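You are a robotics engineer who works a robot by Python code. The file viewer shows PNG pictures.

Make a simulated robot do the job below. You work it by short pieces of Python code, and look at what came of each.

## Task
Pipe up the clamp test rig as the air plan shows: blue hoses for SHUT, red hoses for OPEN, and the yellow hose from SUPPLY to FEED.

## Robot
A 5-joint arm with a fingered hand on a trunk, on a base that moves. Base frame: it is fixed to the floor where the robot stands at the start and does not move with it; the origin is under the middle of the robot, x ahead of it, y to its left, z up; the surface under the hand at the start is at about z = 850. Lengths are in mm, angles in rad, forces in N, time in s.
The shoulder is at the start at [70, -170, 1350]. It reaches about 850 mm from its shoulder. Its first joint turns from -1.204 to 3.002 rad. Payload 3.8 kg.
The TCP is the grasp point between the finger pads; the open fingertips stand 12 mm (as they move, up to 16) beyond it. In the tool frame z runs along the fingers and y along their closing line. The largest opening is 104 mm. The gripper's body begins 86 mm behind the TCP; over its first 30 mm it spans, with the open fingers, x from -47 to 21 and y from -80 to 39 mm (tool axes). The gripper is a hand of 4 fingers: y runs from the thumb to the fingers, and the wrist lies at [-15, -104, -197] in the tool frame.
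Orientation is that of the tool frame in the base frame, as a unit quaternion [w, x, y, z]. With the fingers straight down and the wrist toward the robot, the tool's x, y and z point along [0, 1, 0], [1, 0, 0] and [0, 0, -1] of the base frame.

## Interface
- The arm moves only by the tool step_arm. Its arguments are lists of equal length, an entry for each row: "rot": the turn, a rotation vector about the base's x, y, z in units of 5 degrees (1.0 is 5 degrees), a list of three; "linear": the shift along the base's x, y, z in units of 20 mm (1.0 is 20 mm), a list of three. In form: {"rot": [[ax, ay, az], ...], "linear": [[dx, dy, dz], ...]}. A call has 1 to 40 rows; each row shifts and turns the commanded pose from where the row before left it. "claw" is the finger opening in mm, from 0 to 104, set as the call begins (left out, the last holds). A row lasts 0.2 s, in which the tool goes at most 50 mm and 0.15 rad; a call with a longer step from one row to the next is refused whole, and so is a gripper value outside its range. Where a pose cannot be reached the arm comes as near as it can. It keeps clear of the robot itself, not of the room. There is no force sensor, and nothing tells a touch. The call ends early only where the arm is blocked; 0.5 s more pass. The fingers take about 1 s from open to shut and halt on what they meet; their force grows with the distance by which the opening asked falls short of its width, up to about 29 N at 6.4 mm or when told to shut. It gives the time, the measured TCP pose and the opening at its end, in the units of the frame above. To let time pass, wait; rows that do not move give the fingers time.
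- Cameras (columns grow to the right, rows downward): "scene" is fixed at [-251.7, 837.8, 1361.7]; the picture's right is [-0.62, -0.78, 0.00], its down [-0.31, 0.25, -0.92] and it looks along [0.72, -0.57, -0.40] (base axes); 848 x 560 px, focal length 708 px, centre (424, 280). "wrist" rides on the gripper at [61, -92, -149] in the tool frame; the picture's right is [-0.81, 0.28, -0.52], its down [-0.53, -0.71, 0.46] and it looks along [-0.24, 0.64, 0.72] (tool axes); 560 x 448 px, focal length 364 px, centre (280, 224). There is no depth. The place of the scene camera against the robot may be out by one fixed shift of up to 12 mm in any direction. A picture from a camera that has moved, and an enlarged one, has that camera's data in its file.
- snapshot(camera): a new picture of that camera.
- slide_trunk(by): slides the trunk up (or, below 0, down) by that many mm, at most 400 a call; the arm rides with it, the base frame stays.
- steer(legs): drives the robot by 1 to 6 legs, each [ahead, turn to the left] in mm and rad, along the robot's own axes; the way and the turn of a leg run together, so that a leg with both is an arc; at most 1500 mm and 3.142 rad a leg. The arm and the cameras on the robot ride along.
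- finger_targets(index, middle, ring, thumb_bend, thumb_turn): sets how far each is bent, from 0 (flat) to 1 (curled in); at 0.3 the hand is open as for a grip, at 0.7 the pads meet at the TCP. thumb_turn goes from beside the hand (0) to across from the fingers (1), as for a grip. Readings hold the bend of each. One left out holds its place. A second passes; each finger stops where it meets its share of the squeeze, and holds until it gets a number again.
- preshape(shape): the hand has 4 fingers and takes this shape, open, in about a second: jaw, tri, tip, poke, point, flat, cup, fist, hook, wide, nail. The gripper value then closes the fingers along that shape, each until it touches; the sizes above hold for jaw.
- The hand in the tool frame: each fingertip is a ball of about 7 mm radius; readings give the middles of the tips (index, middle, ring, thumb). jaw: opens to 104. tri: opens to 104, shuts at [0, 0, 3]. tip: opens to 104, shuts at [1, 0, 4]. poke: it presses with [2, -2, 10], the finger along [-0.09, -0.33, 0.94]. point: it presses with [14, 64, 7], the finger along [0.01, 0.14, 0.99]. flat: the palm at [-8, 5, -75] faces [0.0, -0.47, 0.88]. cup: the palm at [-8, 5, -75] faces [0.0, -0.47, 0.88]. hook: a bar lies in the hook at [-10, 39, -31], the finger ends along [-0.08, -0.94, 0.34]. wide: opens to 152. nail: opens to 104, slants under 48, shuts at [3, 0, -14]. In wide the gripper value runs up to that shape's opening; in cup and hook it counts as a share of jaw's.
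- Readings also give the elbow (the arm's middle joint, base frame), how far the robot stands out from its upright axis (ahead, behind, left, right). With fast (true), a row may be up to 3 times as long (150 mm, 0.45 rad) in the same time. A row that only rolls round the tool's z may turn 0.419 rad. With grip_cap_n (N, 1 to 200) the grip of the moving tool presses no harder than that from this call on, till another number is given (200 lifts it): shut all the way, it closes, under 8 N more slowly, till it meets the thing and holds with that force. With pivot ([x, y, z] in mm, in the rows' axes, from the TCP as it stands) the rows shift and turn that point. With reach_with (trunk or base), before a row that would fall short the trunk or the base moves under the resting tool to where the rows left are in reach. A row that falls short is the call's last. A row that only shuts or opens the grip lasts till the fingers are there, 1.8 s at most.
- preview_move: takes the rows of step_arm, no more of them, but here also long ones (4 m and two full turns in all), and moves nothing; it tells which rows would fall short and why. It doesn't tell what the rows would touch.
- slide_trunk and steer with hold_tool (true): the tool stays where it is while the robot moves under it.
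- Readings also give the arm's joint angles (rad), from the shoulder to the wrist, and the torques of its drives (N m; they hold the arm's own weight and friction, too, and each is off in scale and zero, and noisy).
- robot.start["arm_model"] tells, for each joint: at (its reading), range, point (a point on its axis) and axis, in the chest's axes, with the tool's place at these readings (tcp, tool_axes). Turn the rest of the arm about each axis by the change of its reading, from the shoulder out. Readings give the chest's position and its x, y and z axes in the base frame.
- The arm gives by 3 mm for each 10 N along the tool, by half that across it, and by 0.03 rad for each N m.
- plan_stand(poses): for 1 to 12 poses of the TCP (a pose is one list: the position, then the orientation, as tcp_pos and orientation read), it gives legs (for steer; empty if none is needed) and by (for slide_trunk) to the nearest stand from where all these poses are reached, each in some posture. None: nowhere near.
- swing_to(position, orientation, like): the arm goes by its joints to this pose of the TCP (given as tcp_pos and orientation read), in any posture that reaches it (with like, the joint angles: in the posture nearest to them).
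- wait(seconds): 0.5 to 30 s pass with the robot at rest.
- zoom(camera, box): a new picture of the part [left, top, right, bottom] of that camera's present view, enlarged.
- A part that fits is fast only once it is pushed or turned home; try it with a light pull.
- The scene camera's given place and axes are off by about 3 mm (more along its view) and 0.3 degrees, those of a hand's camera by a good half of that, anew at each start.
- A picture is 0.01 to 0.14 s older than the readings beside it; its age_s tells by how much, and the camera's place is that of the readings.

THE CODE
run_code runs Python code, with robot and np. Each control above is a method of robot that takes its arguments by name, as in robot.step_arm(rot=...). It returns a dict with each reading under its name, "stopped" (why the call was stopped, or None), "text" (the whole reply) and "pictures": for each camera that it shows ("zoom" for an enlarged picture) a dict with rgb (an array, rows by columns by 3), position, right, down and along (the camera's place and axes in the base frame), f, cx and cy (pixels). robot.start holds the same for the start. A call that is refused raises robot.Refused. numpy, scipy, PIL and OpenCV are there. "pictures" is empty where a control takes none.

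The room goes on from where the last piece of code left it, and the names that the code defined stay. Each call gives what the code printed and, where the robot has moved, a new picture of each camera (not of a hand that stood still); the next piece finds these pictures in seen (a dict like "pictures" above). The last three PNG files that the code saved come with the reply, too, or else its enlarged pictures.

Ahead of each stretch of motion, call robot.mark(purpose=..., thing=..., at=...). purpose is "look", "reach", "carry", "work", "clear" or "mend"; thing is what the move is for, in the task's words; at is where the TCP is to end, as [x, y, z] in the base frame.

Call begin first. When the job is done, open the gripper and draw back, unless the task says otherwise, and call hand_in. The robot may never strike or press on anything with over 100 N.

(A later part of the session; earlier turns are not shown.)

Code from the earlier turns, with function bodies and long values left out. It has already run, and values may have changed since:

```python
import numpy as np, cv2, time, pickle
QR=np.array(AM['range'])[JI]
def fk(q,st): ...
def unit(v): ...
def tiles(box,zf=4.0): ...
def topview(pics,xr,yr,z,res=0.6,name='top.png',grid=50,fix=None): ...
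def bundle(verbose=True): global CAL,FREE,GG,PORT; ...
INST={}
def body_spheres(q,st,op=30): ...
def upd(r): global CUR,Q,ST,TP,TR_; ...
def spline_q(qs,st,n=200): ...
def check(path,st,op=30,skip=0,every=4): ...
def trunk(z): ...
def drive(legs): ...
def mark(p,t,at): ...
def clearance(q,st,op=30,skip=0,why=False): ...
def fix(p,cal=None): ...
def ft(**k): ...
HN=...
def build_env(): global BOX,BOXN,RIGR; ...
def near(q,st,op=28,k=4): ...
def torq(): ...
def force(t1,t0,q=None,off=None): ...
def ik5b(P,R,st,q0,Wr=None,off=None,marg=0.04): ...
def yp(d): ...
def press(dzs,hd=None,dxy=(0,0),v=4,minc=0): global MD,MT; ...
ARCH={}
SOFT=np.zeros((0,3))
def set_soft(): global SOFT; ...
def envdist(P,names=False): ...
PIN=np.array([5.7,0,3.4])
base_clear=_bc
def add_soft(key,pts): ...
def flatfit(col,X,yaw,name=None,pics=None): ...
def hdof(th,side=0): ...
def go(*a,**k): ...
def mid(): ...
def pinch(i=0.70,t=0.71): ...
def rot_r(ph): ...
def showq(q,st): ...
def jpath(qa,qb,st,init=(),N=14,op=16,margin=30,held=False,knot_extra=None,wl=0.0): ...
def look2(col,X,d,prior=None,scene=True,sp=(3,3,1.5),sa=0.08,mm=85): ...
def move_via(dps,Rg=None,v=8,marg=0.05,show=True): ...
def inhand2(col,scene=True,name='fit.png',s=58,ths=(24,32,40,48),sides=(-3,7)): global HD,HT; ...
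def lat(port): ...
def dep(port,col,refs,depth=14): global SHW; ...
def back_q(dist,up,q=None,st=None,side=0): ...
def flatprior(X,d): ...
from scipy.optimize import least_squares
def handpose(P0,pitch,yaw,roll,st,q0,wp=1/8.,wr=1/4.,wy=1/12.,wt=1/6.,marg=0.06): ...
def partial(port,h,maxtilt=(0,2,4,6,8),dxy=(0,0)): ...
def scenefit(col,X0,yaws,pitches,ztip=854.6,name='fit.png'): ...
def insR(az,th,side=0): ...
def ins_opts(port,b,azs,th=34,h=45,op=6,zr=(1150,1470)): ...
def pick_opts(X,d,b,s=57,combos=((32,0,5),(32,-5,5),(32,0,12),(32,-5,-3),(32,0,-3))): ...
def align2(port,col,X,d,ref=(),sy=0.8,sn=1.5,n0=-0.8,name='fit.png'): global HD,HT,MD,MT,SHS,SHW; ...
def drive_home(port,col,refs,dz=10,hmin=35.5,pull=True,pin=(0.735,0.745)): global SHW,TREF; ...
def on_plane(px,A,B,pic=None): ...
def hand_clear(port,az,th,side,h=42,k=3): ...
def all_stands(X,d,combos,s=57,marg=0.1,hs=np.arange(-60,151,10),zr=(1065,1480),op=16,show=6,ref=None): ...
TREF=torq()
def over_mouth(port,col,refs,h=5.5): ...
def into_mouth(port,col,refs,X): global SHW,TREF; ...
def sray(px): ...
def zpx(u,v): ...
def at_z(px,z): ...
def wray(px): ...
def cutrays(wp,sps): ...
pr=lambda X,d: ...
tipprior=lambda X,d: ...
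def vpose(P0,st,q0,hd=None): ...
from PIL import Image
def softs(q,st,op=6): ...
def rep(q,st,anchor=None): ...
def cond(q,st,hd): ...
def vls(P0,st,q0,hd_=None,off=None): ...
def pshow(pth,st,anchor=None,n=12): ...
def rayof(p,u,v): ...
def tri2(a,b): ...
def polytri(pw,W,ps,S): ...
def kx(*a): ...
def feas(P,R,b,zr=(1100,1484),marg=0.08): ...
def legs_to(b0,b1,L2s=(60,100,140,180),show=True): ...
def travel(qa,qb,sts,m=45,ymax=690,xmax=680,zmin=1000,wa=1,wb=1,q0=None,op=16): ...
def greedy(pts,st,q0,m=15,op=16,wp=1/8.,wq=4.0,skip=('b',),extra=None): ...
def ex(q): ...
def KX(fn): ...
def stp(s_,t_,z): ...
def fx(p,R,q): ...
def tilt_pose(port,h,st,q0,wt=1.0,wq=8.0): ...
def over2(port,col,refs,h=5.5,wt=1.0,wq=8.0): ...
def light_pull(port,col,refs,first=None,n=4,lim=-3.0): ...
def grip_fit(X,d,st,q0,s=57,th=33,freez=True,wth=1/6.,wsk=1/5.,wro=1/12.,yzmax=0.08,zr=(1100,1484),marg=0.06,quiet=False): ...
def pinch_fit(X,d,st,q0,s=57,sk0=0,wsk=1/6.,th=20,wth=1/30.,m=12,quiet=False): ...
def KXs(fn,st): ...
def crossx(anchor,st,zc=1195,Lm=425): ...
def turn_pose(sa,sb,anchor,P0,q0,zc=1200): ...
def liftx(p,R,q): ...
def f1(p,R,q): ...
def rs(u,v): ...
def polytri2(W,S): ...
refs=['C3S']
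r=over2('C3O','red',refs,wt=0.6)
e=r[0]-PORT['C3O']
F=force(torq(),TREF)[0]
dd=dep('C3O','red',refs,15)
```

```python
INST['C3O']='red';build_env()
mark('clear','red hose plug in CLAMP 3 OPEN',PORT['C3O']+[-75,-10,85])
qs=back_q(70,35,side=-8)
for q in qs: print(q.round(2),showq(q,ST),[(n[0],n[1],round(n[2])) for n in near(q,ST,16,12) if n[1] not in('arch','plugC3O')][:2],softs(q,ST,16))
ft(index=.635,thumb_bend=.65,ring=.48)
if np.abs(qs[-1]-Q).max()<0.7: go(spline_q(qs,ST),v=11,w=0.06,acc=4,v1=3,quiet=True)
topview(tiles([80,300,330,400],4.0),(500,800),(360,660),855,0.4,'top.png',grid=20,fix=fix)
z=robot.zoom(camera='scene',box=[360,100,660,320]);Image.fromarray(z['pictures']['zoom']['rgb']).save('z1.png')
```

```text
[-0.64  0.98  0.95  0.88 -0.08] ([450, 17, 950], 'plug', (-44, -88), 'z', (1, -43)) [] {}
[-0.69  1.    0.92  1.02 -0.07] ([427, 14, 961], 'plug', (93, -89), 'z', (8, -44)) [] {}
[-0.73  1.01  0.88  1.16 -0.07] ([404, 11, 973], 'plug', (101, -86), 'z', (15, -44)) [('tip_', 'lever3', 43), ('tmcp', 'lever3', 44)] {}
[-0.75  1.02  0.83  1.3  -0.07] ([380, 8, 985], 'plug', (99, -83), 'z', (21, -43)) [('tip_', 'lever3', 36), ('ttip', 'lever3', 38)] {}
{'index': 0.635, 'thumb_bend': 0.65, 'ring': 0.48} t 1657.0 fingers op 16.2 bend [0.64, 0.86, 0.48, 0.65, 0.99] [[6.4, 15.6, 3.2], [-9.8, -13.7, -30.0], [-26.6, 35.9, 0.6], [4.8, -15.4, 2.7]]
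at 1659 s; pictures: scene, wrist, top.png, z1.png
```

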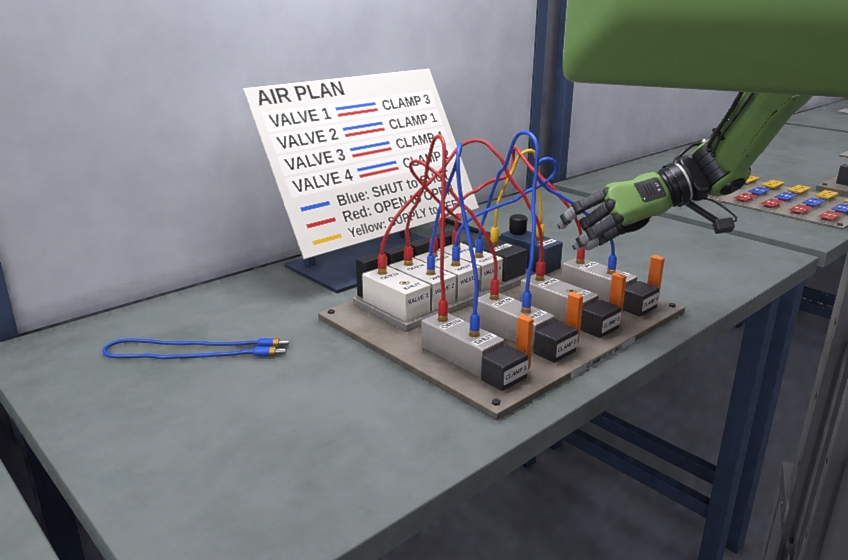

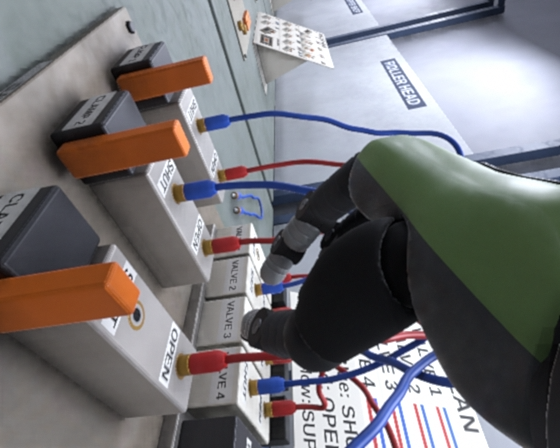

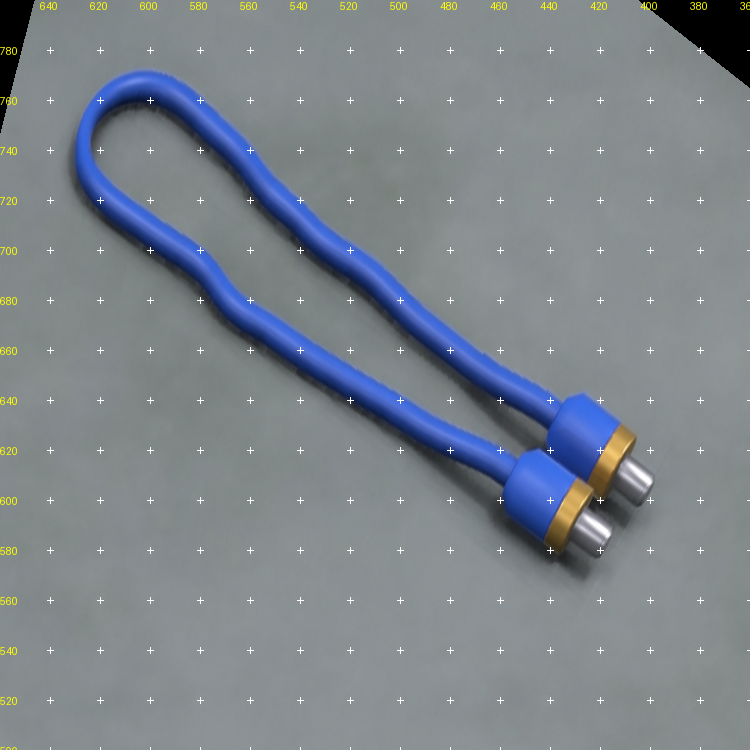

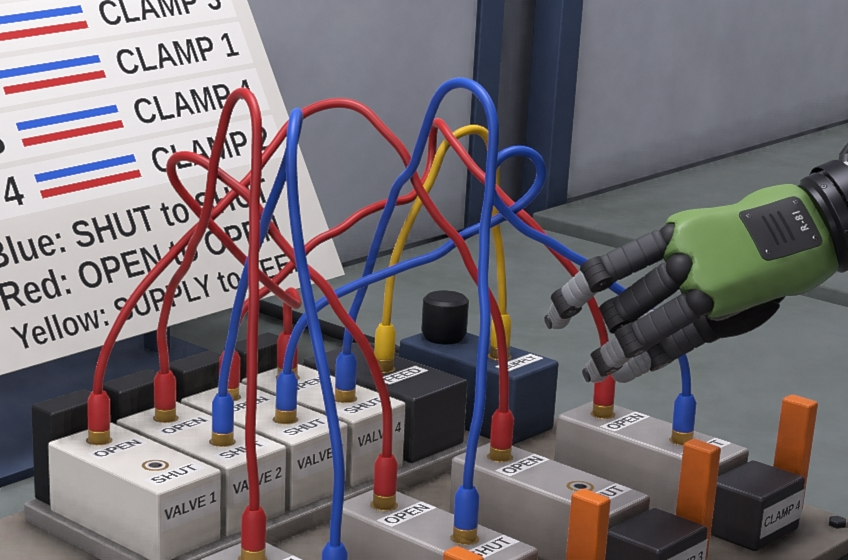

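```python
add_soft('p',[[602,228,972],[603,215,1020],[600,175,1075],[585,130,1130],[560,100,1150],[525,72,1135],[497,50,1095],[470,32,1040],[455,23,990],[452,21,956]])
ARCH['a']=ARCH['a']+np.clip((ARCH['a'][:,2:3]-960)/190,0,1)*[8,18,0];set_soft()
XE1,dE1=flatfit('blue',(580,419),-138);XE2,dE2=flatfit('blue',(601,401),-138)
def pinch_fit(X,d,st,q0,s=55,sk0=2,wsk=1/5.,th=30,wth=1/12.,m=12,yz=-0.03,quiet=False):
    G=X-d*s
    def parts(q):
        t,R,_,_=fk(q,st);v=R.T@d;return t+R@PIN,np.degrees(np.arctan2(v[2],v[0])),np.degrees(np.arcsin(v[1])),R
    def res(q):
        p,t_,sk,R=parts(q);P,r=body_spheres(q,st,16);dd=np.linalg.norm(P[:,None]-SOFT[None],axis=2).min(1)-r-3
        return np.r_[(p-G),(t_-th)*wth,(sk-sk0)*wsk,(R[2,1]-yz)*18,np.maximum(0,m-dd)/8]
    s_=least_squares(res,np.clip(q0,QR[:,0]+.08,QR[:,1]-.08),bounds=(QR[:,0]+.07,QR[:,1]-.07),max_nfev=60);q=s_.x;p,t_,sk,R=parts(q)
    if not quiet: print(np.round(st,2).tolist(),q.round(2).tolist(),'cost',round(s_.cost,1),'err',round(np.linalg.norm(p-G),1),'th',round(t_),'skew',round(sk),'yz',R[2,1].round(2),[(n[0],n[1],round(n[2])) for n in near(q,st,16,12) if n[1]!='table'][:1])
    return q,s_.cost
for h in (0.85,1.0,1.15):
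  for z in (1380,1280,1180,1100):
    st=np.r_[ST[:2],h,z];b_=[pinch_fit(XE1,dE1,st,np.array(q0),quiet=True) for q0 in ([-0.5,1.2,1.2,0.6,-0.3],[-0.9,2.1,1.2,1.3,1.2])]
    pinch_fit(XE1,dE1,st,min(b_,key=lambda a:a[1])[0])
```

```text
fit n [54] err 0.06 tip [577.3, 419.8, 857.7] yaw -126.2 pitch -0.6
fit n [49] err 0.06 tip [597.9, 403.3, 857.7] yaw -128.5 pitch -0.6
[-65.5, 397.5, 0.85, 1380.0] [-0.15, 0.54, 1.21, 0.2, -1.04] cost 79.0 err 0.2 th -66 skew -44 yz -0.19 [('fa', 'arch', 12)]
[-65.5, 397.5, 0.85, 1280.0] [-0.32, 0.8, 1.63, -0.07, -0.79] cost 83.9 err 0.5 th -64 skew -40 yz -0.21 [('fa', 'arch', -28)]
[-65.5, 397.5, 0.85, 1180.0] [-1.08, 2.33, 1.21, 0.89, 0.72] cost 15.2 err 0.4 th -8 skew -1 yz -0.28 []
[-65.5, 397.5, 0.85, 1100.0] [-1.08, 2.4, 0.93, 1.36, 0.82] cost 6.3 err 0.2 th 1 skew 3 yz -0.18 []
[-65.5, 397.5, 1.0, 1380.0] [-0.35, 0.77, 1.33, 0.06, -0.66] cost 67.8 err 0.2 th -54 skew -39 yz -0.22 [('fa', 'arch', -12)]
[-65.5, 397.5, 1.0, 1280.0] [-1.08, 1.97, 1.51, 0.19, 0.5] cost 40.0 err 2.3 th -20 skew -13 yz -0.42 []
[-65.5, 397.5, 1.0, 1180.0] [-1.08, 2.08, 1.03, 1.16, 0.68] cost 5.6 err 0.1 th -6 skew -1 yz -0.11 []
[-65.5, 397.5, 1.0, 1100.0] [-1.08, 2.17, 0.8, 1.54, 0.84] cost 2.5 err 0.0 th 4 skew 0 yz -0.04 []
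[-65.5, 397.5, 1.15, 1380.0] [-0.58, 0.98, 1.22, 0.33, -0.3] cost 45.4 err 0.4 th -49 skew -28 yz -0.15 [('fa', 'arch', -7)]
[-65.5, 397.5, 1.15, 1280.0] [-1.06, 1.71, 1.18, 0.75, 0.42] cost 12.8 err 0.3 th -19 skew -7 yz -0.17 []
[-65.5, 397.5, 1.15, 1180.0] [-1.08, 1.86, 0.85, 1.38, 0.67] cost 4.9 err 0.0 th -4 skew -2 yz 0.02 []
[-65.5, 397.5, 1.15, 1100.0] [-1.08, 1.95, 0.63, 1.71, 0.87] cost 4.3 err 0.1 th 6 skew -4 yz 0.07 []
at 1659 s; pictures: 3722_zoom.png, 3723_zoom.png
```

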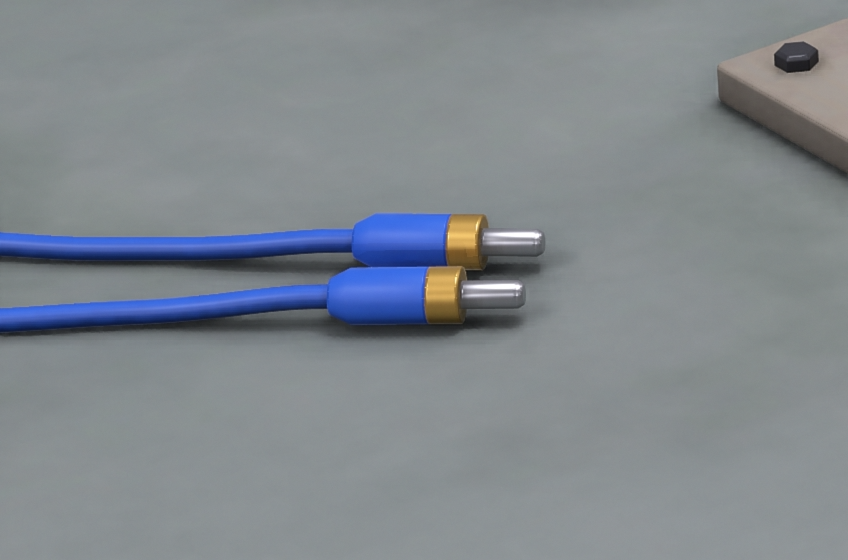

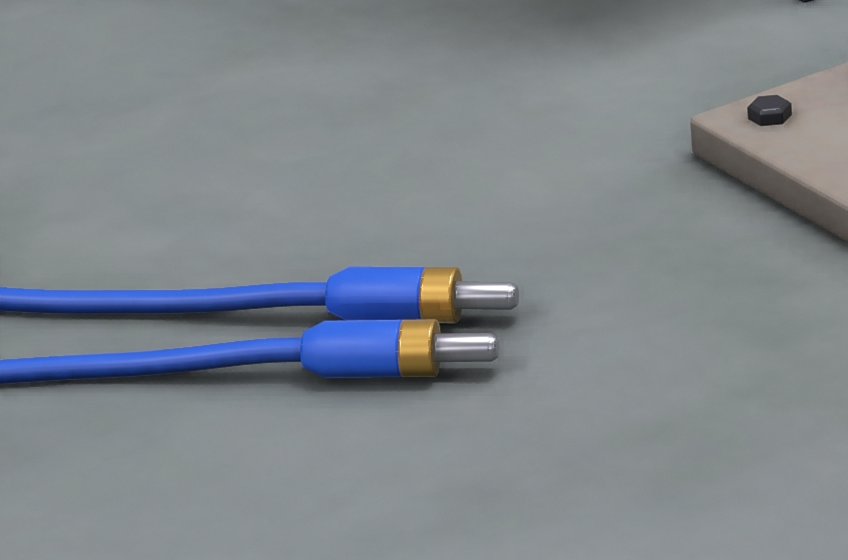

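```python
HD=hdof(38,0)
for h in (0.95,1.05,1.15):
  for z in (1120,1080):
    st=np.r_[ST[:2],h,z];q,_=pinch_fit(XE2,dE2,st,np.array([-1.0,2.1,0.8,1.5,0.85]))
    for P0 in ([570,410,885.],[530,410,885.]):
        print('    hook',end=' ');q2=handpose(np.array(P0),35,228,-3,st,q,wp=1/2.)
  for az in (-70,-85,-100):
    for q,z in feas(PORT['V1S']+[0,0,58],insR(az,37,0),np.r_[ST[:2],h],marg=0.05):
        s=np.r_[ST[:2],h,z];print('  V1S',h,az,round(z),q.round(2),'cond',round(cond(q,s,HD)),softs(q,s-[0,0,0,15]))
```

```text
[-65.5, 397.5, 0.95, 1120.0] [-1.08, 2.18, 0.85, 1.38, 0.77] cost 5.0 err 0.1 th -2 skew 0 yz -0.12 []
    hook [-1.09  2.14  0.82  1.62  1.34] [570. 410. 885.] x (-152, 25) z (-143, -65) roll -3.0
    hook [-1.09  2.13  0.92  1.68  1.4 ] [530. 410. 885.] x (-150, 34) z (-148, -56) roll -1.0
[-65.5, 397.5, 0.95, 1080.0] [-1.08, 2.22, 0.73, 1.55, 0.83] cost 3.6 err 0.1 th 1 skew 1 yz -0.1 []
    hook [-1.09  2.18  0.72  1.79  1.35] [570. 410. 885.] x (-149, 28) z (-142, -62) roll -3.0
    hook [-1.09  2.18  0.83  1.85  1.42] [530. 410. 885.] x (-146, 38) z (-146, -52) roll 0.0
  V1S 0.95 -70 1391 [-0.91  1.36  1.97 -1.49  1.24] cond 3 {}
  V1S 0.95 -85 1398 [-0.57  1.09  1.86 -1.68  0.97] cond 3 {}
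  V1S 0.95 -100 1400 [-0.34  0.97  1.71 -1.85  0.9 ] cond 2 {}
[-65.5, 397.5, 1.05, 1120.0] [-1.08, 2.03, 0.74, 1.5, 0.77] cost 3.6 err 0.1 th -1 skew -1 yz -0.04 []
    hook [-1.09  1.98  0.72  1.72  1.4 ] [570. 410. 885.] x (-156, 29) z (-153, -61) roll -1.0
    hook [-1.09  1.97  0.82  1.78  1.46] [530. 410. 885.] x (-153, 38) z (-156, -52) roll 2.0
[-65.5, 397.5, 1.05, 1080.0] [-1.08, 2.07, 0.63, 1.66, 0.84] cost 2.8 err 0.0 th 2 skew -1 yz -0.02 []
    hook [-1.09  2.02  0.62  1.88  1.42] [570. 410. 885.] x (-152, 32) z (-151, -58) roll -1.0
    hook [-1.09  2.02  0.75  1.94  1.48] [530. 410. 885.] x (-149, 42) z (-153, -48) roll 2.0
  V1S 1.05 -70 1416 [-1.05  1.35  1.9  -1.45  1.41] cond 12 {}
  V1S 1.05 -85 1439 [-0.67  1.05  1.74 -1.58  1.11] cond 22 {}
  V1S 1.05 -100 1459 [-0.43  0.92  1.54 -1.7   1.03] cond 19 {}
[-65.5, 397.5, 1.15, 1120.0] [-1.08, 1.89, 0.62, 1.62, 0.77] cost 4.1 err 0.0 th -1 skew -2 yz 0.02 [('wrist', 'sign', 46)]
    hook [-1.09  1.84  0.61  1.82  1.44] [570. 410. 885.] x (-158, 32) z (-159, -58) roll 0.0
    hook [-1.09  1.82  0.72  1.88  1.51] [530. 410. 885.] x (-155, 42) z (-161, -48) roll 3.0
[-65.5, 397.5, 1.15, 1080.0] [-1.08, 1.93, 0.51, 1.77, 0.84] cost 3.6 err 0.0 th 3 skew -3 yz 0.03 []
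    hook [-1.07  1.86  0.52  1.95  1.56] [570. 410. 884.] x (-162, 37) z (-159, -53) roll -1.0
    hook [-0.95  1.75  0.68  1.95  1.84] [531. 411. 883.] x (-170, 51) z (-171, -39) roll 1.0
  V1S 1.15 -85 1473 [-0.75  1.    1.63 -1.49  1.22] cond 38 {}
at 1659 s; pictures: none, as the robot has not moved
```

```python
sE=np.r_[ST[:2],1.1,1112.]
qg,_=pinch_fit(XE2,dE2,sE,np.array([-1.05,1.96,0.68,1.55,0.77]));t,R,_,_=fk(qg,sE);G=t+R@PIN
qp=ik5b(G+[0,0,24],R,sE,qg,None,PIN,0.06)[0];print(qp.round(2),showq(qp,ST))
for h in np.linspace(ST[2],1.1,7):
    s=np.r_[ST[:2],h,ST[3]];print(round(h,2),showq(qp,s)[0],[(n[0],n[1],round(n[2])) for n in near(qp,s,16,2)])
for z in (1400,1300,1200,1112):
    s=np.r_[ST[:2],1.1,z];print(z,[(n[0],n[1],round(n[2])) for n in near(qp,s,16,14) if n[1]!='table'][:2],round(clearance(qp,s,16,0,True)[4]))
print(base_clear(*sE[:3]))
pth=jpath(Q,qp,ST,op=16,margin=30);c=check(pth,ST,op=16);pshow(pth,ST,n=6)
```

```text
[-65.5, 397.5, 1.1, 1112.0] [-1.08, 1.97, 0.66, 1.6, 0.78] cost 3.6 err 0.0 th 0 skew -2 yz -0.0 []
[-1.06  1.98  0.61  1.68  0.81] ([538, 44, 1239], 'plug', (-165, -38), 'z', (109, -89))
0.5 [538, 44, 1239] [('itip', 'arch', 90), ('idip', 'arch', 99)]
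0.6 [570, 106, 1239] [('ttip', 'arch', 81), ('itip', 'arch', 83)]
0.7 [596, 171, 1239] [('ttip', 'arch', 101), ('itip', 'arch', 108)]
0.8 [615, 238, 1239] [('itip', 'arch', 125), ('ttip', 'arch', 129)]
0.9 [628, 307, 1239] [('ttip', 'arch', 163), ('itip', 'arch', 165)]
1.0 [634, 377, 1239] [('wrist', 'wall', 161), ('wr1', 'wall', 182)]
1.1 [632, 446, 1239] [('wrist', 'wall', 152), ('wr1', 'wall', 174)]
1400 [('wrist', 'wall', 152), ('wr1', 'wall', 174)] 240
1300 [('wrist', 'sign', 129), ('wr1', 'sign', 142)] 240
1200 [('wrist', 'sign', 86), ('wr1', 'sign', 103)] 240
1112 [('wrist', 'sign', 56), ('cam', 'sign', 74)] 240
100.35189770727737
path: min clear (29.0, 'rtip', 'arch') at 0.34 self 217 z 991.0 1242.0 len 312.0
[-0.75, 1.01, 0.84, 1.3, -0.08] roll 17 ([380, 9, 985], 'plug', (120, -72)) tip [371, 25, 931] {} [('tip_', 'lever3', 37)] 
[-0.79, 1.15, 0.81, 1.44, 0.08] roll 21 ([393, 4, 1033], 'plug', (133, -66)) tip [377, 22, 981] {} [('rtip', 'arch', 39)] 
[-0.83, 1.3, 0.78, 1.55, 0.24] roll 22 ([409, 2, 1082], 'plug', (148, -60)) tip [385, 17, 1033] {} [('rtip', 'arch', 29)] 
[-0.88, 1.46, 0.77, 1.62, 0.39] roll 20 ([434, 4, 1127], 'plug', (163, -54)) tip [402, 14, 1081] {} [('ttip', 'arch', 35)] 
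[-0.94, 1.64, 0.74, 1.65, 0.53] roll 16 ([465, 12, 1168], 'plug', (176, -49)) tip [427, 15, 1125] {} [('itip', 'arch', 34)] 
[-1.0, 1.82, 0.69, 1.67, 0.67] roll 9 ([500, 26, 1205], 'plug', (-173, -43)) tip [458, 21, 1166] {} [('itip', 'arch', 60)] 
[-1.06, 1.98, 0.61, 1.68, 0.8] roll 1 ([537, 44, 1238], 'plug', (-165, -38)) tip [493, 32, 1203] {} [('itip', 'arch', 91)] 
[-1.06, 1.98, 0.61, 1.68, 0.81] roll 1 ([538, 44, 1239], 'plug', (-165, -38)) tip [495, 33, 1204] {} [('itip', 'arch', 92)]
at 1659 s; pictures: none, as the robot has not moved
```

```python
mark('reach','blue hose plug',G)
go(pth,v=20,w=0.10,acc=4,v1=3,quiet=True);drive([[0,1.1-ST[2]]]);ft(index=.65,thumb_bend=.66,ring=0.0)
print(ST,showq(Q,ST));trunk(1114)
SHW=np.zeros(3)
XE2,dE2=look2('blue',XE2,dE2,prior=flatprior,scene=True,sp=(5,5,1.5),sa=0.12)
```

```text
t 1666.5 stopped None tcp [636.2, 452.9, 1243.8] op 16.2 st [-65.0, 396.7, 1.104, 1468.5] q [-1.06, 1.98, 0.61, 1.68, 0.81] model-meas [-0.2, -0.1, -1.6] 0.18
{'index': 0.65, 'thumb_bend': 0.66, 'ring': 0.0} t 1667.7 fingers op 12.9 bend [0.65, 0.86, 0.09, 0.65, 0.99] [[6.3, 14.4, 4.4], [-9.8, -13.7, -30.0], [-31.9, 88.2, -15.9], [5.3, -14.7, 3.5]] 
[ -65.1  397.7    1.1 1468.5] ([632, 449, 1239], 'plug', (-131, -38), 'z', (147, -89))
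t 1672.0 stopped None tcp [635.5, 454.1, 888.7] op 12.9 st [-65.7, 398.1, 1.103, 1113.5] q [-1.06, 1.98, 0.6, 1.69, 0.81] model-meas [-0.1, -0.6, 0.3] 0.08
fit n [54, 26] err 0.12 tip [600.4, 402.8, 856.6] yaw -129.3 pitch -0.0
  theta 0.2 side -0.6 {'i': [55.8, 20.5, 27.5], 'm': [71.7, -7.8, 61.9], 'r': [95.7, 102.3, 55.6], 't': [56.5, -8.7, 28.4]} op 12.9
at 1672 s; pictures: scene, wrist, 3728_zoom.png, 3729_zoom.png
```

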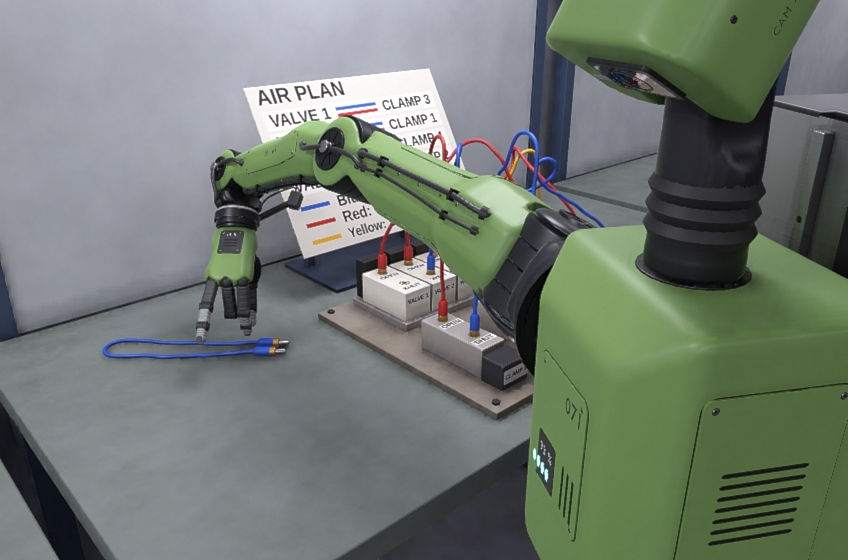

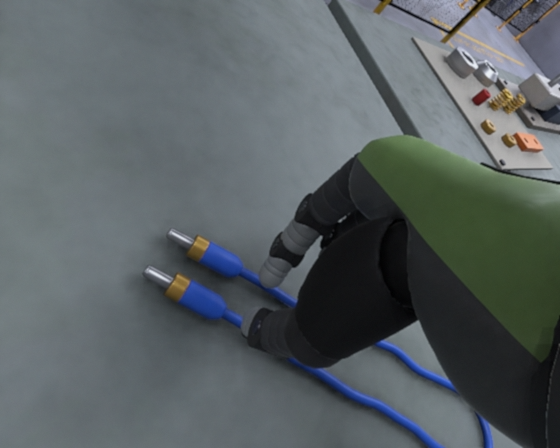

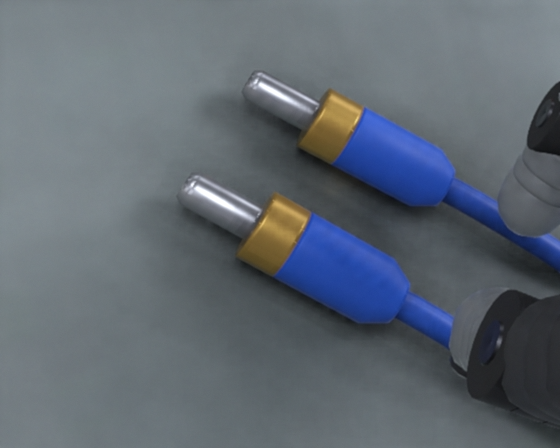

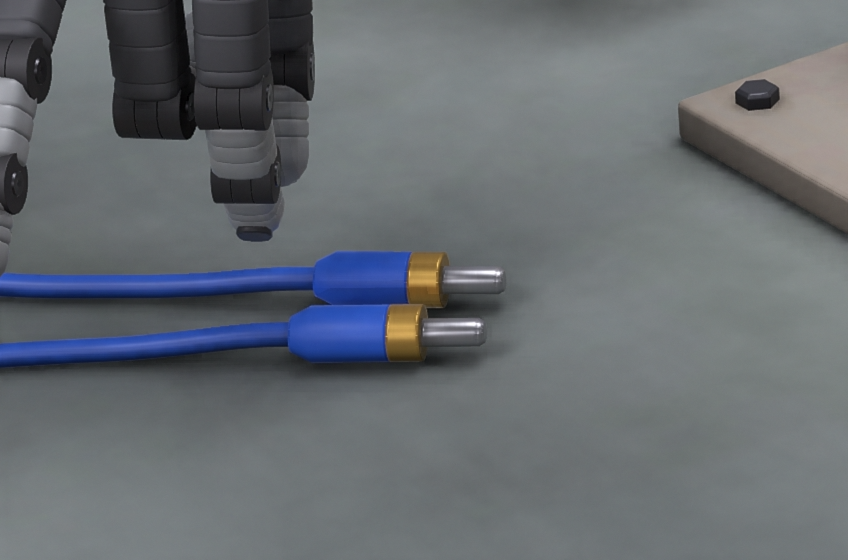

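```python
Xw,dw=look2('blue',XE2,dE2,prior=flatprior,scene=False,sp=(5,5,1.5),sa=0.12)
T0_=torq();m=mid();tg=Xw-dw*54.5;tg[2]=861.5;dp=tg-m;print(dp)
move_via([dp*[0.9,0.9,0.45],dp],v=7);print(force(torq(),T0_)[0],mid())
Xw,dw=look2('blue',Xw,dw,prior=flatprior,scene=False,sp=(5,5,1.5),sa=0.12)
z=robot.zoom(camera='scene',box=[205,315,305,375]);Image.fromarray(z['pictures']['zoom']['rgb']).save('z1.png')
z=robot.zoom(camera='wrist',box=[150,210,340,370]);Image.fromarray(z['pictures']['zoom']['rgb']).save('z2.png')
```

```text
fit n [45] err 0.03 tip [600.7, 402.3, 858.1] yaw -129.2 pitch 0.7
  theta -0.5 side -0.7 {'i': [55.6, 20.9, 26.8], 'm': [71.1, -7.4, 61.4], 'r': [95.3, 102.7, 55.4], 't': [56.3, -8.2, 27.7]} op 12.9
[  3.32  -5.05 -23.27]
err [0.3 1.9 0.3] [-1.09  1.97  0.64  1.61  0.78] [('itip', 'table', 3.8), ('ttip', 'table', 3.9)]
[-0.8  2.3  1.2] [634.5  443.7  860.69]
fit n [60] err 0.07 tip [600.4, 403.5, 857.4] yaw -130.3 pitch -1.6
  theta 0.9 side -0.1 {'i': [52.3, 14.6, 1.4], 'm': [69.0, -13.6, 35.6], 'r': [91.8, 96.8, 29.0], 't': [53.3, -14.5, 2.3]} op 12.9
at 1673 s; pictures: scene, wrist, z1.png, z2.png
```

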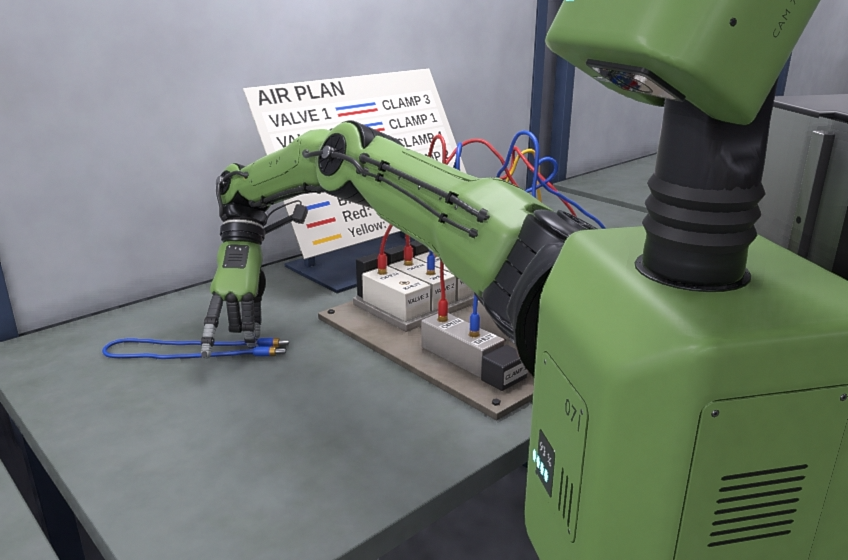

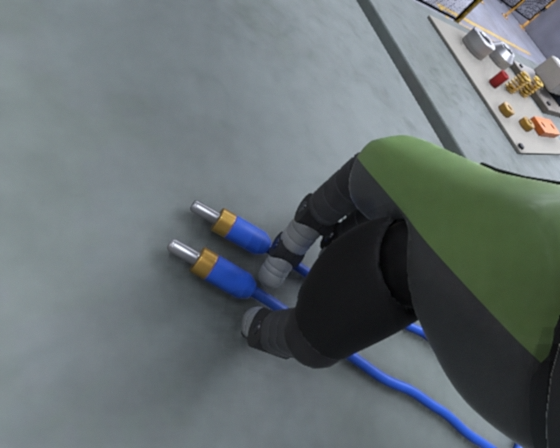

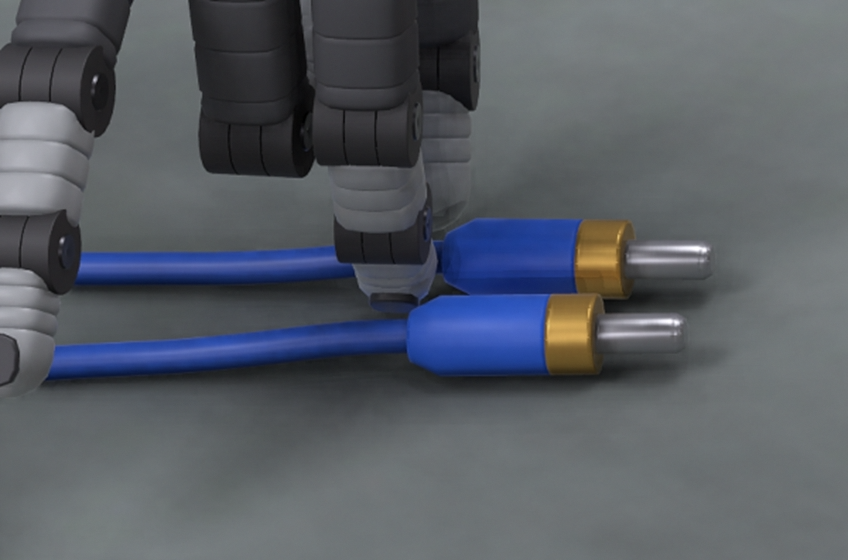

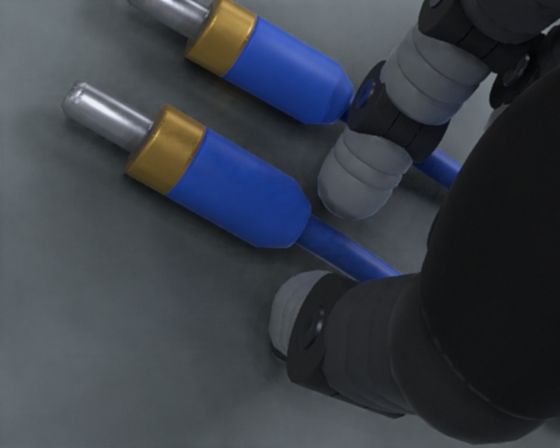

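```python
T1_=torq();move_via([np.r_[-dw[:2]*1.8,-2.4]],v=3);F=force(torq(),T1_)[0];print(F,mid())
if F[2]<1.2:
    move_via([[0,0,-1.0]],v=3);print(force(torq(),T1_)[0],mid())
print(pinch(.71,.72),force(torq(),T1_)[0])
Xw,dw=look2('blue',Xw,dw,prior=flatprior,scene=False,sp=(5,5,1.5),sa=0.12)
z=robot.zoom(camera='wrist',box=[150,210,340,370]);Image.fromarray(z['pictures']['zoom']['rgb']).save('z2.png')
```

```text
err [0.1 0.5 0.1] [-1.09  1.97  0.65  1.59  0.78] [('itip', 'table', 0.9), ('ttip', 'table', 1.2)]
[ 0.4 -1.6  0.2] [636.94 444.82 858.23]
err [0.  0.1 0. ] [-1.09  1.96  0.65  1.59  0.78] [('itip', 'table', 0.0), ('ttip', 'table', 0.4)]
[-0.  -0.1  1.3] [636.65 445.22 858.03]
{'index': 0.71, 'thumb_bend': 0.72, 'thumb_turn': 0.965} t 1675.5 fingers op 2.1 bend [0.67, 0.86, 0.01, 0.7, 0.98] [[8.6, 8.1, 4.6], [-9.8, -13.7, -30.0], [-32.6, 96.7, -23.8], [6.8, -8.8, 2.9]] 
   pinch op 1.6 apart 17.2
False [-0.4  0.7  3.2]
fit n [52] err 0.13 tip [602.6, 401.4, 863.2] yaw -127.2 pitch 15.2
  theta -16.4 side -3.3 {'i': [52.5, 6.2, 7.8], 'm': [59.6, -14.4, 47.0], 'r': [89.6, 94.5, 47.4], 't': [52.9, -10.9, 9.7]} op 1.6
at 1677 s; pictures: scene, wrist, z2.png
```

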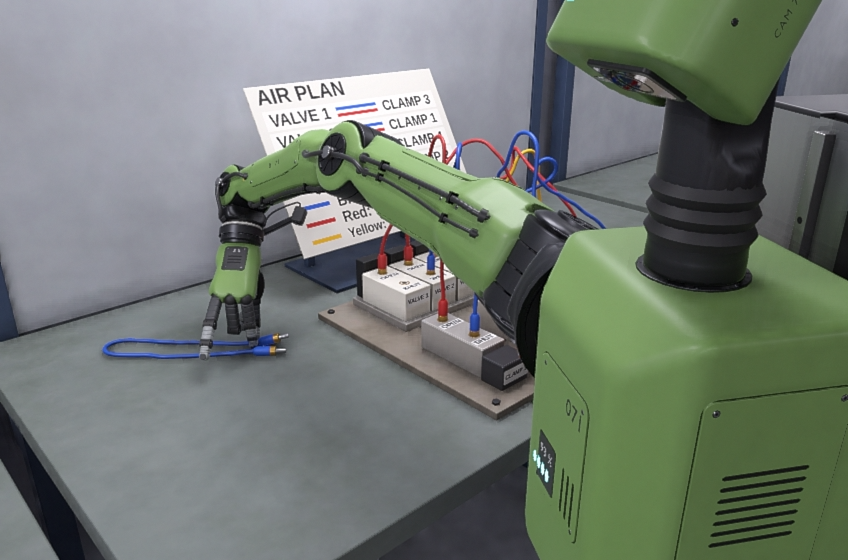

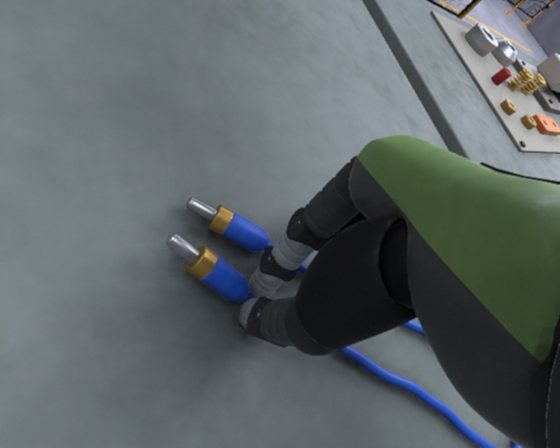

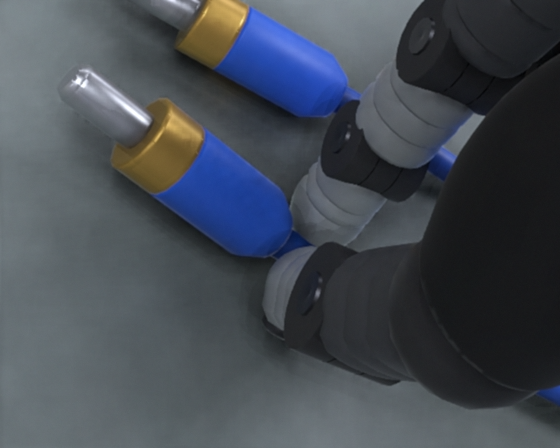

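```python
qa=handpose(np.array([626,433,865.]),8,230,-2,ST,Q,wp=1/1.5);qb=handpose(np.array([598,412,871.]),22,225,-2,ST,qa,wp=1/1.5);qc=handpose(np.array([560,396,878.]),36,222,-2,ST,qb,wp=1/1.5)
p=spline_q([Q,qa,qb,qc],ST);c=check(p,ST,op=4,skip=30);pshow(p,ST,n=4)
mark('reach','blue hose plug, hook the hose with the ring finger',[560,396,878])
go(p,v=7,w=0.05,acc=4,v1=3,quiet=True);print(CUR['opening'])
r=inhand2('blue',scene=True,s=55,ths=(0,12,24,36),sides=(-20,-8))
z=robot.zoom(camera='scene',box=[200,290,360,400]);Image.fromarray(z['pictures']['zoom']['rgb']).save('z1.png')
```

```text
[-1.09  1.95  0.63  1.63  0.95] [626. 433. 865.] x (-139, 6) z (-138, -84) roll -0.0
[-1.09  1.91  0.62  1.71  1.23] [598. 412. 871.] x (-151, 19) z (-153, -71) roll 1.0
[-1.09  1.87  0.66  1.81  1.45] [560. 396. 878.] x (-159, 34) z (-160, -56) roll 1.0
path: min clear (10.6, 'wrist', 'sign') at 1.0 self 241 z 863.0 878.0 len 94.0
[-1.09, 1.97, 0.65, 1.59, 0.78] roll -1 ([636, 446, 859], 'plug', (-130, -39)) tip [608, 412, 823] {} [('itip', 'table', 1)] 
[-1.09, 1.95, 0.63, 1.64, 0.97] roll 0 ([624, 432, 865], 'plug', (-140, -31)) tip [587, 400, 836] {} [('ttip', 'table', 7)] 
[-1.09, 1.92, 0.62, 1.69, 1.16] roll 1 ([606, 418, 869], 'plug', (-148, -22)) tip [561, 390, 847] {} [('ttip', 'table', 10)] 
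[-1.09, 1.9, 0.63, 1.75, 1.32] roll 1 ([586, 406, 874], 'plug', (-155, -14)) tip [536, 382, 860] {} [('rtip', 'table', 14)] 
[-1.09, 1.87, 0.66, 1.81, 1.45] roll 1 ([560, 396, 878], 'plug', (-159, -4)) tip [507, 376, 874] {} [('wrist', 'sign', 11)] 
0.0
t 1680.6 n [43, 44] tip [516.4, 357.1, 872.3] yaw/pitch -142 -0.2 | theta 33.9 side -17.1 op 0.0 s/y/deep {'i': [55.2, 4.0, -5.3], 'm': [84.4, -13.0, -27.4], 'r': [131.7, 80.7, 14.1], 't': [56.3, -8.0, -5.3]}
at 1681 s; pictures: scene, wrist, fit.png, z1.png
```

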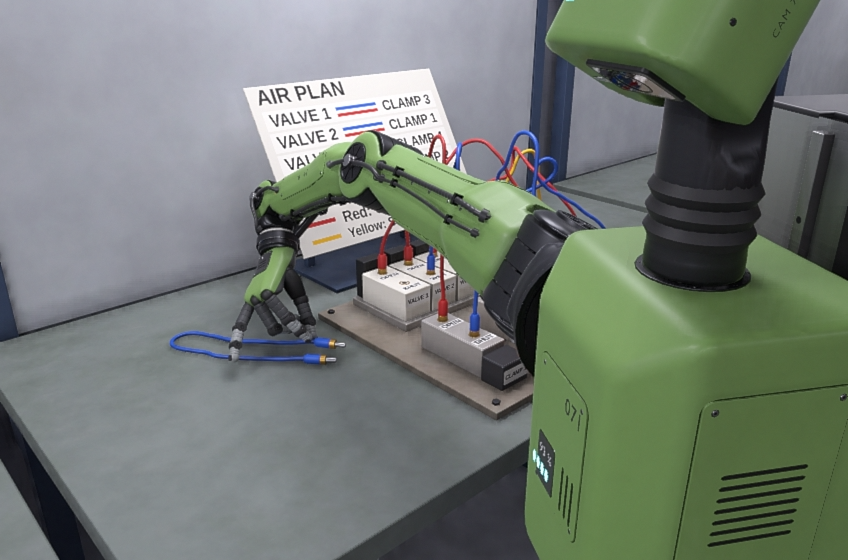

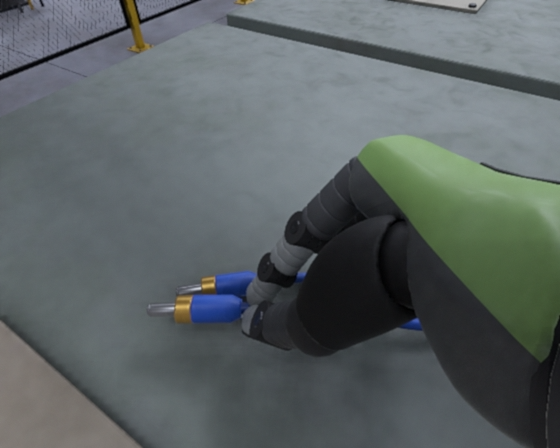

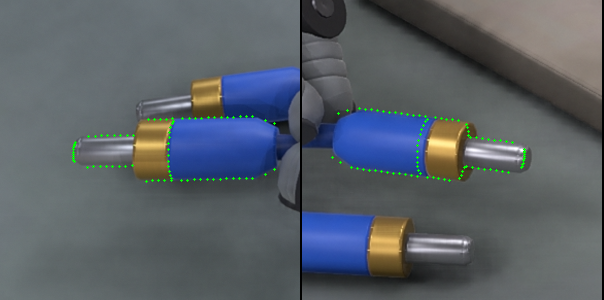

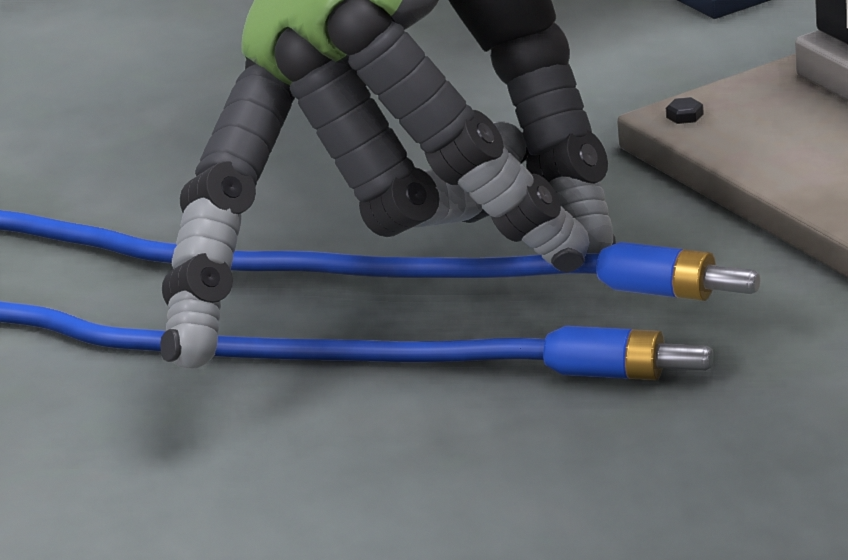

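```python
qa=handpose(np.array([538,374,885.]),36,215,-2,ST,Q,wp=1/1.,wy=1/5.)
p=spline_q([Q,qa],ST);c=check(p,ST,op=4);pshow(p,ST,n=2)
if near(qa,ST,4,1)[0][2]>8:
    go(p,v=5,w=0.04,acc=4,v1=3,quiet=True);ft(ring=.58);upd(robot.wait(seconds=0.5));print(CUR['opening'],CUR['fingertips'])
z=robot.zoom(camera='scene',box=[220,290,380,400]);Image.fromarray(z['pictures']['zoom']['rgb']).save('z1.png')
```

```text
[-1.09  1.82  0.67  1.93  1.37] [538. 374. 885.] x (-150, 37) z (-165, -52) roll 7.0
path: min clear (-2.9, 'wrist', 'sign') at 1.0 self 247 z 878.0 884.0 len 32.0
[-1.09, 1.87, 0.66, 1.81, 1.45] roll 1 ([561, 396, 878], 'plug', (-142, 0)) tip [516, 361, 878] {} [('wrist', 'sign', 10)] 
[-1.09, 1.84, 0.67, 1.87, 1.41] roll 4 ([549, 385, 881], 'plug', (-140, 1)) tip [506, 348, 882] {} [('wrist', 'sign', 3)] 
[-1.09, 1.82, 0.67, 1.93, 1.37] roll 7 ([538, 374, 885], 'plug', (-138, 1)) tip [495, 336, 886] {} [('wrist', 'sign', -3)]
at 1681 s; pictures: z1.png
```

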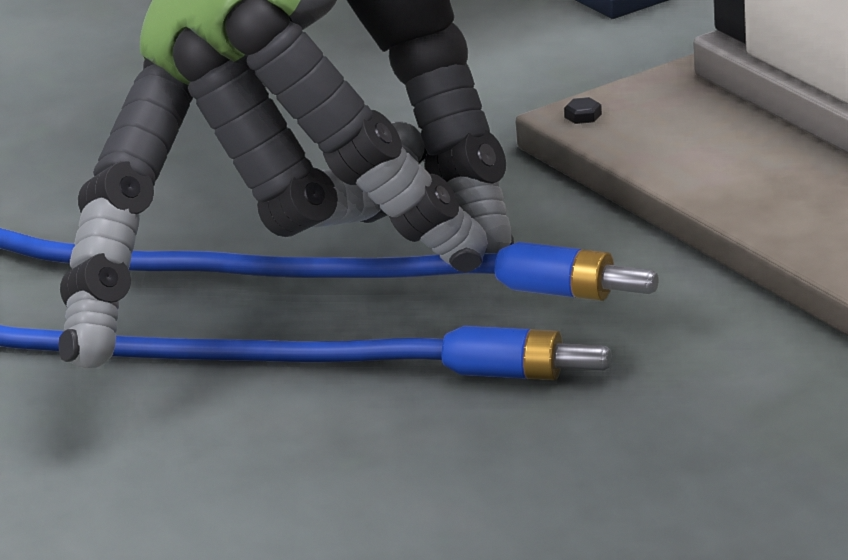

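```python
print([(n,np.round(b[0]).tolist() if hasattr(b,'__len__') else b) for n,b in zip(BOXN,BOX) if n=='sign'],[b for n,b in zip(BOXN,BOX) if n=='sign'])
P,rr=body_spheres(Q,ST,4);i=HN.index('wrist');print('wrist',P[i].round(),rr[i],'cam',P[HN.index('cam')].round())
XE1,dE1=flatfit('blue',(512,383),-135)
X,d=r;v=XE1-X;es=-unit(np.r_[d[:2],0]);et=np.array([es[1],-es[0],0]);print('other tip s,t',v@es,v@et)
ps=seen['scene']
for u,v_ in ((245,344),(230,341),(245,356),(270,358),(270,345),(285,344),(285,358)):
    o,dd=rs(u,v_);print((u,v_),[(o+dd*(z-o[2])/dd[2]).round()[:2].tolist() for z in (854,866)])
```

```text
[] []
wrist [ 719.  344. 1032.] 48.0 cam [ 635.  317. 1042.]
fit n [61] err 0.04 tip [508.3, 376.2, 857.9] yaw -134.2 pitch -0.2
other tip s,t 5.3949683390139525 -20.01299271291791
(245, 344) [[640.0, 456.0], [619.0, 465.0]]
(230, 341) [[663.0, 470.0], [641.0, 478.0]]
(245, 356) [[606.0, 472.0], [586.0, 480.0]]
(270, 358) [[578.0, 446.0], [559.0, 455.0]]
(270, 345) [[614.0, 428.0], [593.0, 438.0]]
(285, 344) [[603.0, 409.0], [582.0, 419.0]]
(285, 358) [[565.0, 429.0], [546.0, 439.0]]
at 1681 s; pictures: 3751_zoom.png
```

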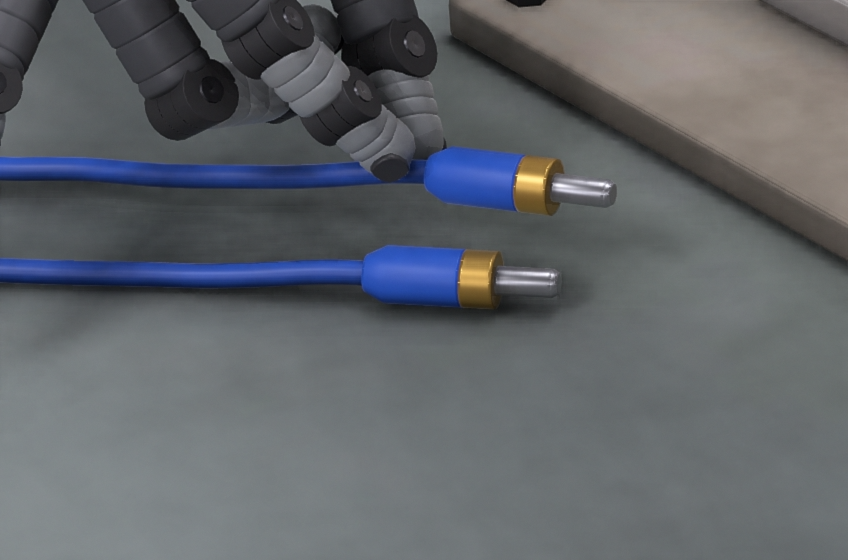

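```python
def hookfit(P0,st,q0,pitch=43,yaw=215,wxy=1/8.):
    def res(q):
        t,R,_,_=fk(q,st);p=t+R@PIN;P,r=body_spheres(q,st,4);i=[HN.index(n) for n in ('wrist','wr1','cam','flange')];dd=envdist(P[i])-r[i]
        yw=np.degrees(np.arctan2(R[0,1],-R[1,1]))%360
        return np.r_[(p-P0)*[wxy,wxy,1],(np.degrees(np.arcsin(R[2,0]))-pitch)/2,(yw-yaw)/10,(R[2,1]+0.02)*15,np.maximum(0,22-dd)/3]
    q=least_squares(res,np.clip(q0,QR[:,0]+.05,QR[:,1]-.05),bounds=(QR[:,0]+.04,QR[:,1]-.04)).x;t,R,_,_=fk(q,st)
    print(round(st[3]),q.round(2),(t+R@PIN).round(),'x',yp(R[:,0]),'yz',R[2,1].round(2),[(n[0],n[1],round(n[2])) for n in near(q,st,4,3)]);return q
for z in (1113.5,1085):
    for P0 in ([545,390,883.],[520,385,883.],[500,380,883.]):
        hookfit(np.array(P0),np.r_[ST[:3],z],Q)
```

```text
1114 [-1.11  1.89  0.72  1.85  1.54] [539. 402. 883.] x (-159, 42) yz -0.01 [('rtip', 'table', 14), ('rdip', 'table', 16), ('wrist', 'sign', 21)]
1114 [-1.11  1.88  0.76  1.89  1.48] [522. 399. 883.] x (-152, 44) yz 0.06 [('rtip', 'table', 12), ('rdip', 'table', 16), ('wrist', 'sign', 21)]
1114 [-1.11  1.87  0.81  1.92  1.44] [508. 396. 883.] x (-145, 45) yz 0.13 [('rtip', 'table', 11), ('rdip', 'table', 15), ('wrist', 'sign', 21)]
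1085 [-1.11  1.92  0.65  1.97  1.52] [543. 401. 883.] x (-155, 43) yz 0.01 [('rtip', 'table', 13), ('rdip', 'table', 16), ('wrist', 'sign', 21)]
1085 [-1.09  1.91  0.7   1.97  1.54] [531. 404. 883.] x (-153, 45) yz 0.04 [('rtip', 'table', 11), ('rdip', 'table', 14), ('wrist', 'sign', 21)]
1085 [-1.05  1.88  0.77  1.97  1.54] [517. 407. 883.] x (-149, 46) yz 0.11 [('rtip', 'table', 10), ('rdip', 'table', 14), ('wrist', 'sign', 21)]
at 1681 s; pictures: none, as the robot has not moved
```

```python
qa=hookfit(np.array([545,412,888.]),ST,Q,pitch=39,yaw=208,wxy=1/2.);qb=hookfit(np.array([520,436,886.]),ST,qa,pitch=44,yaw=208,wxy=1/2.)
p=spline_q([Q,qa,qb],ST);c=check(p,ST,op=4)
if c[0]>8:
    go(p,v=5,w=0.04,acc=4,v1=3,quiet=True);print(CUR['opening'],CUR['fingertips'])
z=robot.zoom(camera='scene',box=[200,300,360,410]);Image.fromarray(z['pictures']['zoom']['rgb']).save('z1.png')
```

```text
1115 [-1.11  1.92  0.71  1.85  1.5 ] [545. 412. 888.] x (-156, 39) yz -0.01 [('rtip', 'table', 20), ('rdip', 'table', 23), ('ttip', 'table', 30)]
1115 [-1.11  1.97  0.82  1.82  1.55] [520. 436. 886.] x (-154, 44) yz -0.01 [('rtip', 'table', 15), ('rdip', 'table', 18), ('ttip', 'table', 28)]
path: min clear (10.2, 'wrist', 'sign') at 0.0 self 240 z 878.0 888.0 len 61.0
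0.0 [[8.3, -2.9, 2.0], [-9.8, -13.7, -30.0], [-32.6, 96.7, -23.8], [4.0, -9.8, 3.3]]
at 1684 s; pictures: scene, wrist, z1.png
```

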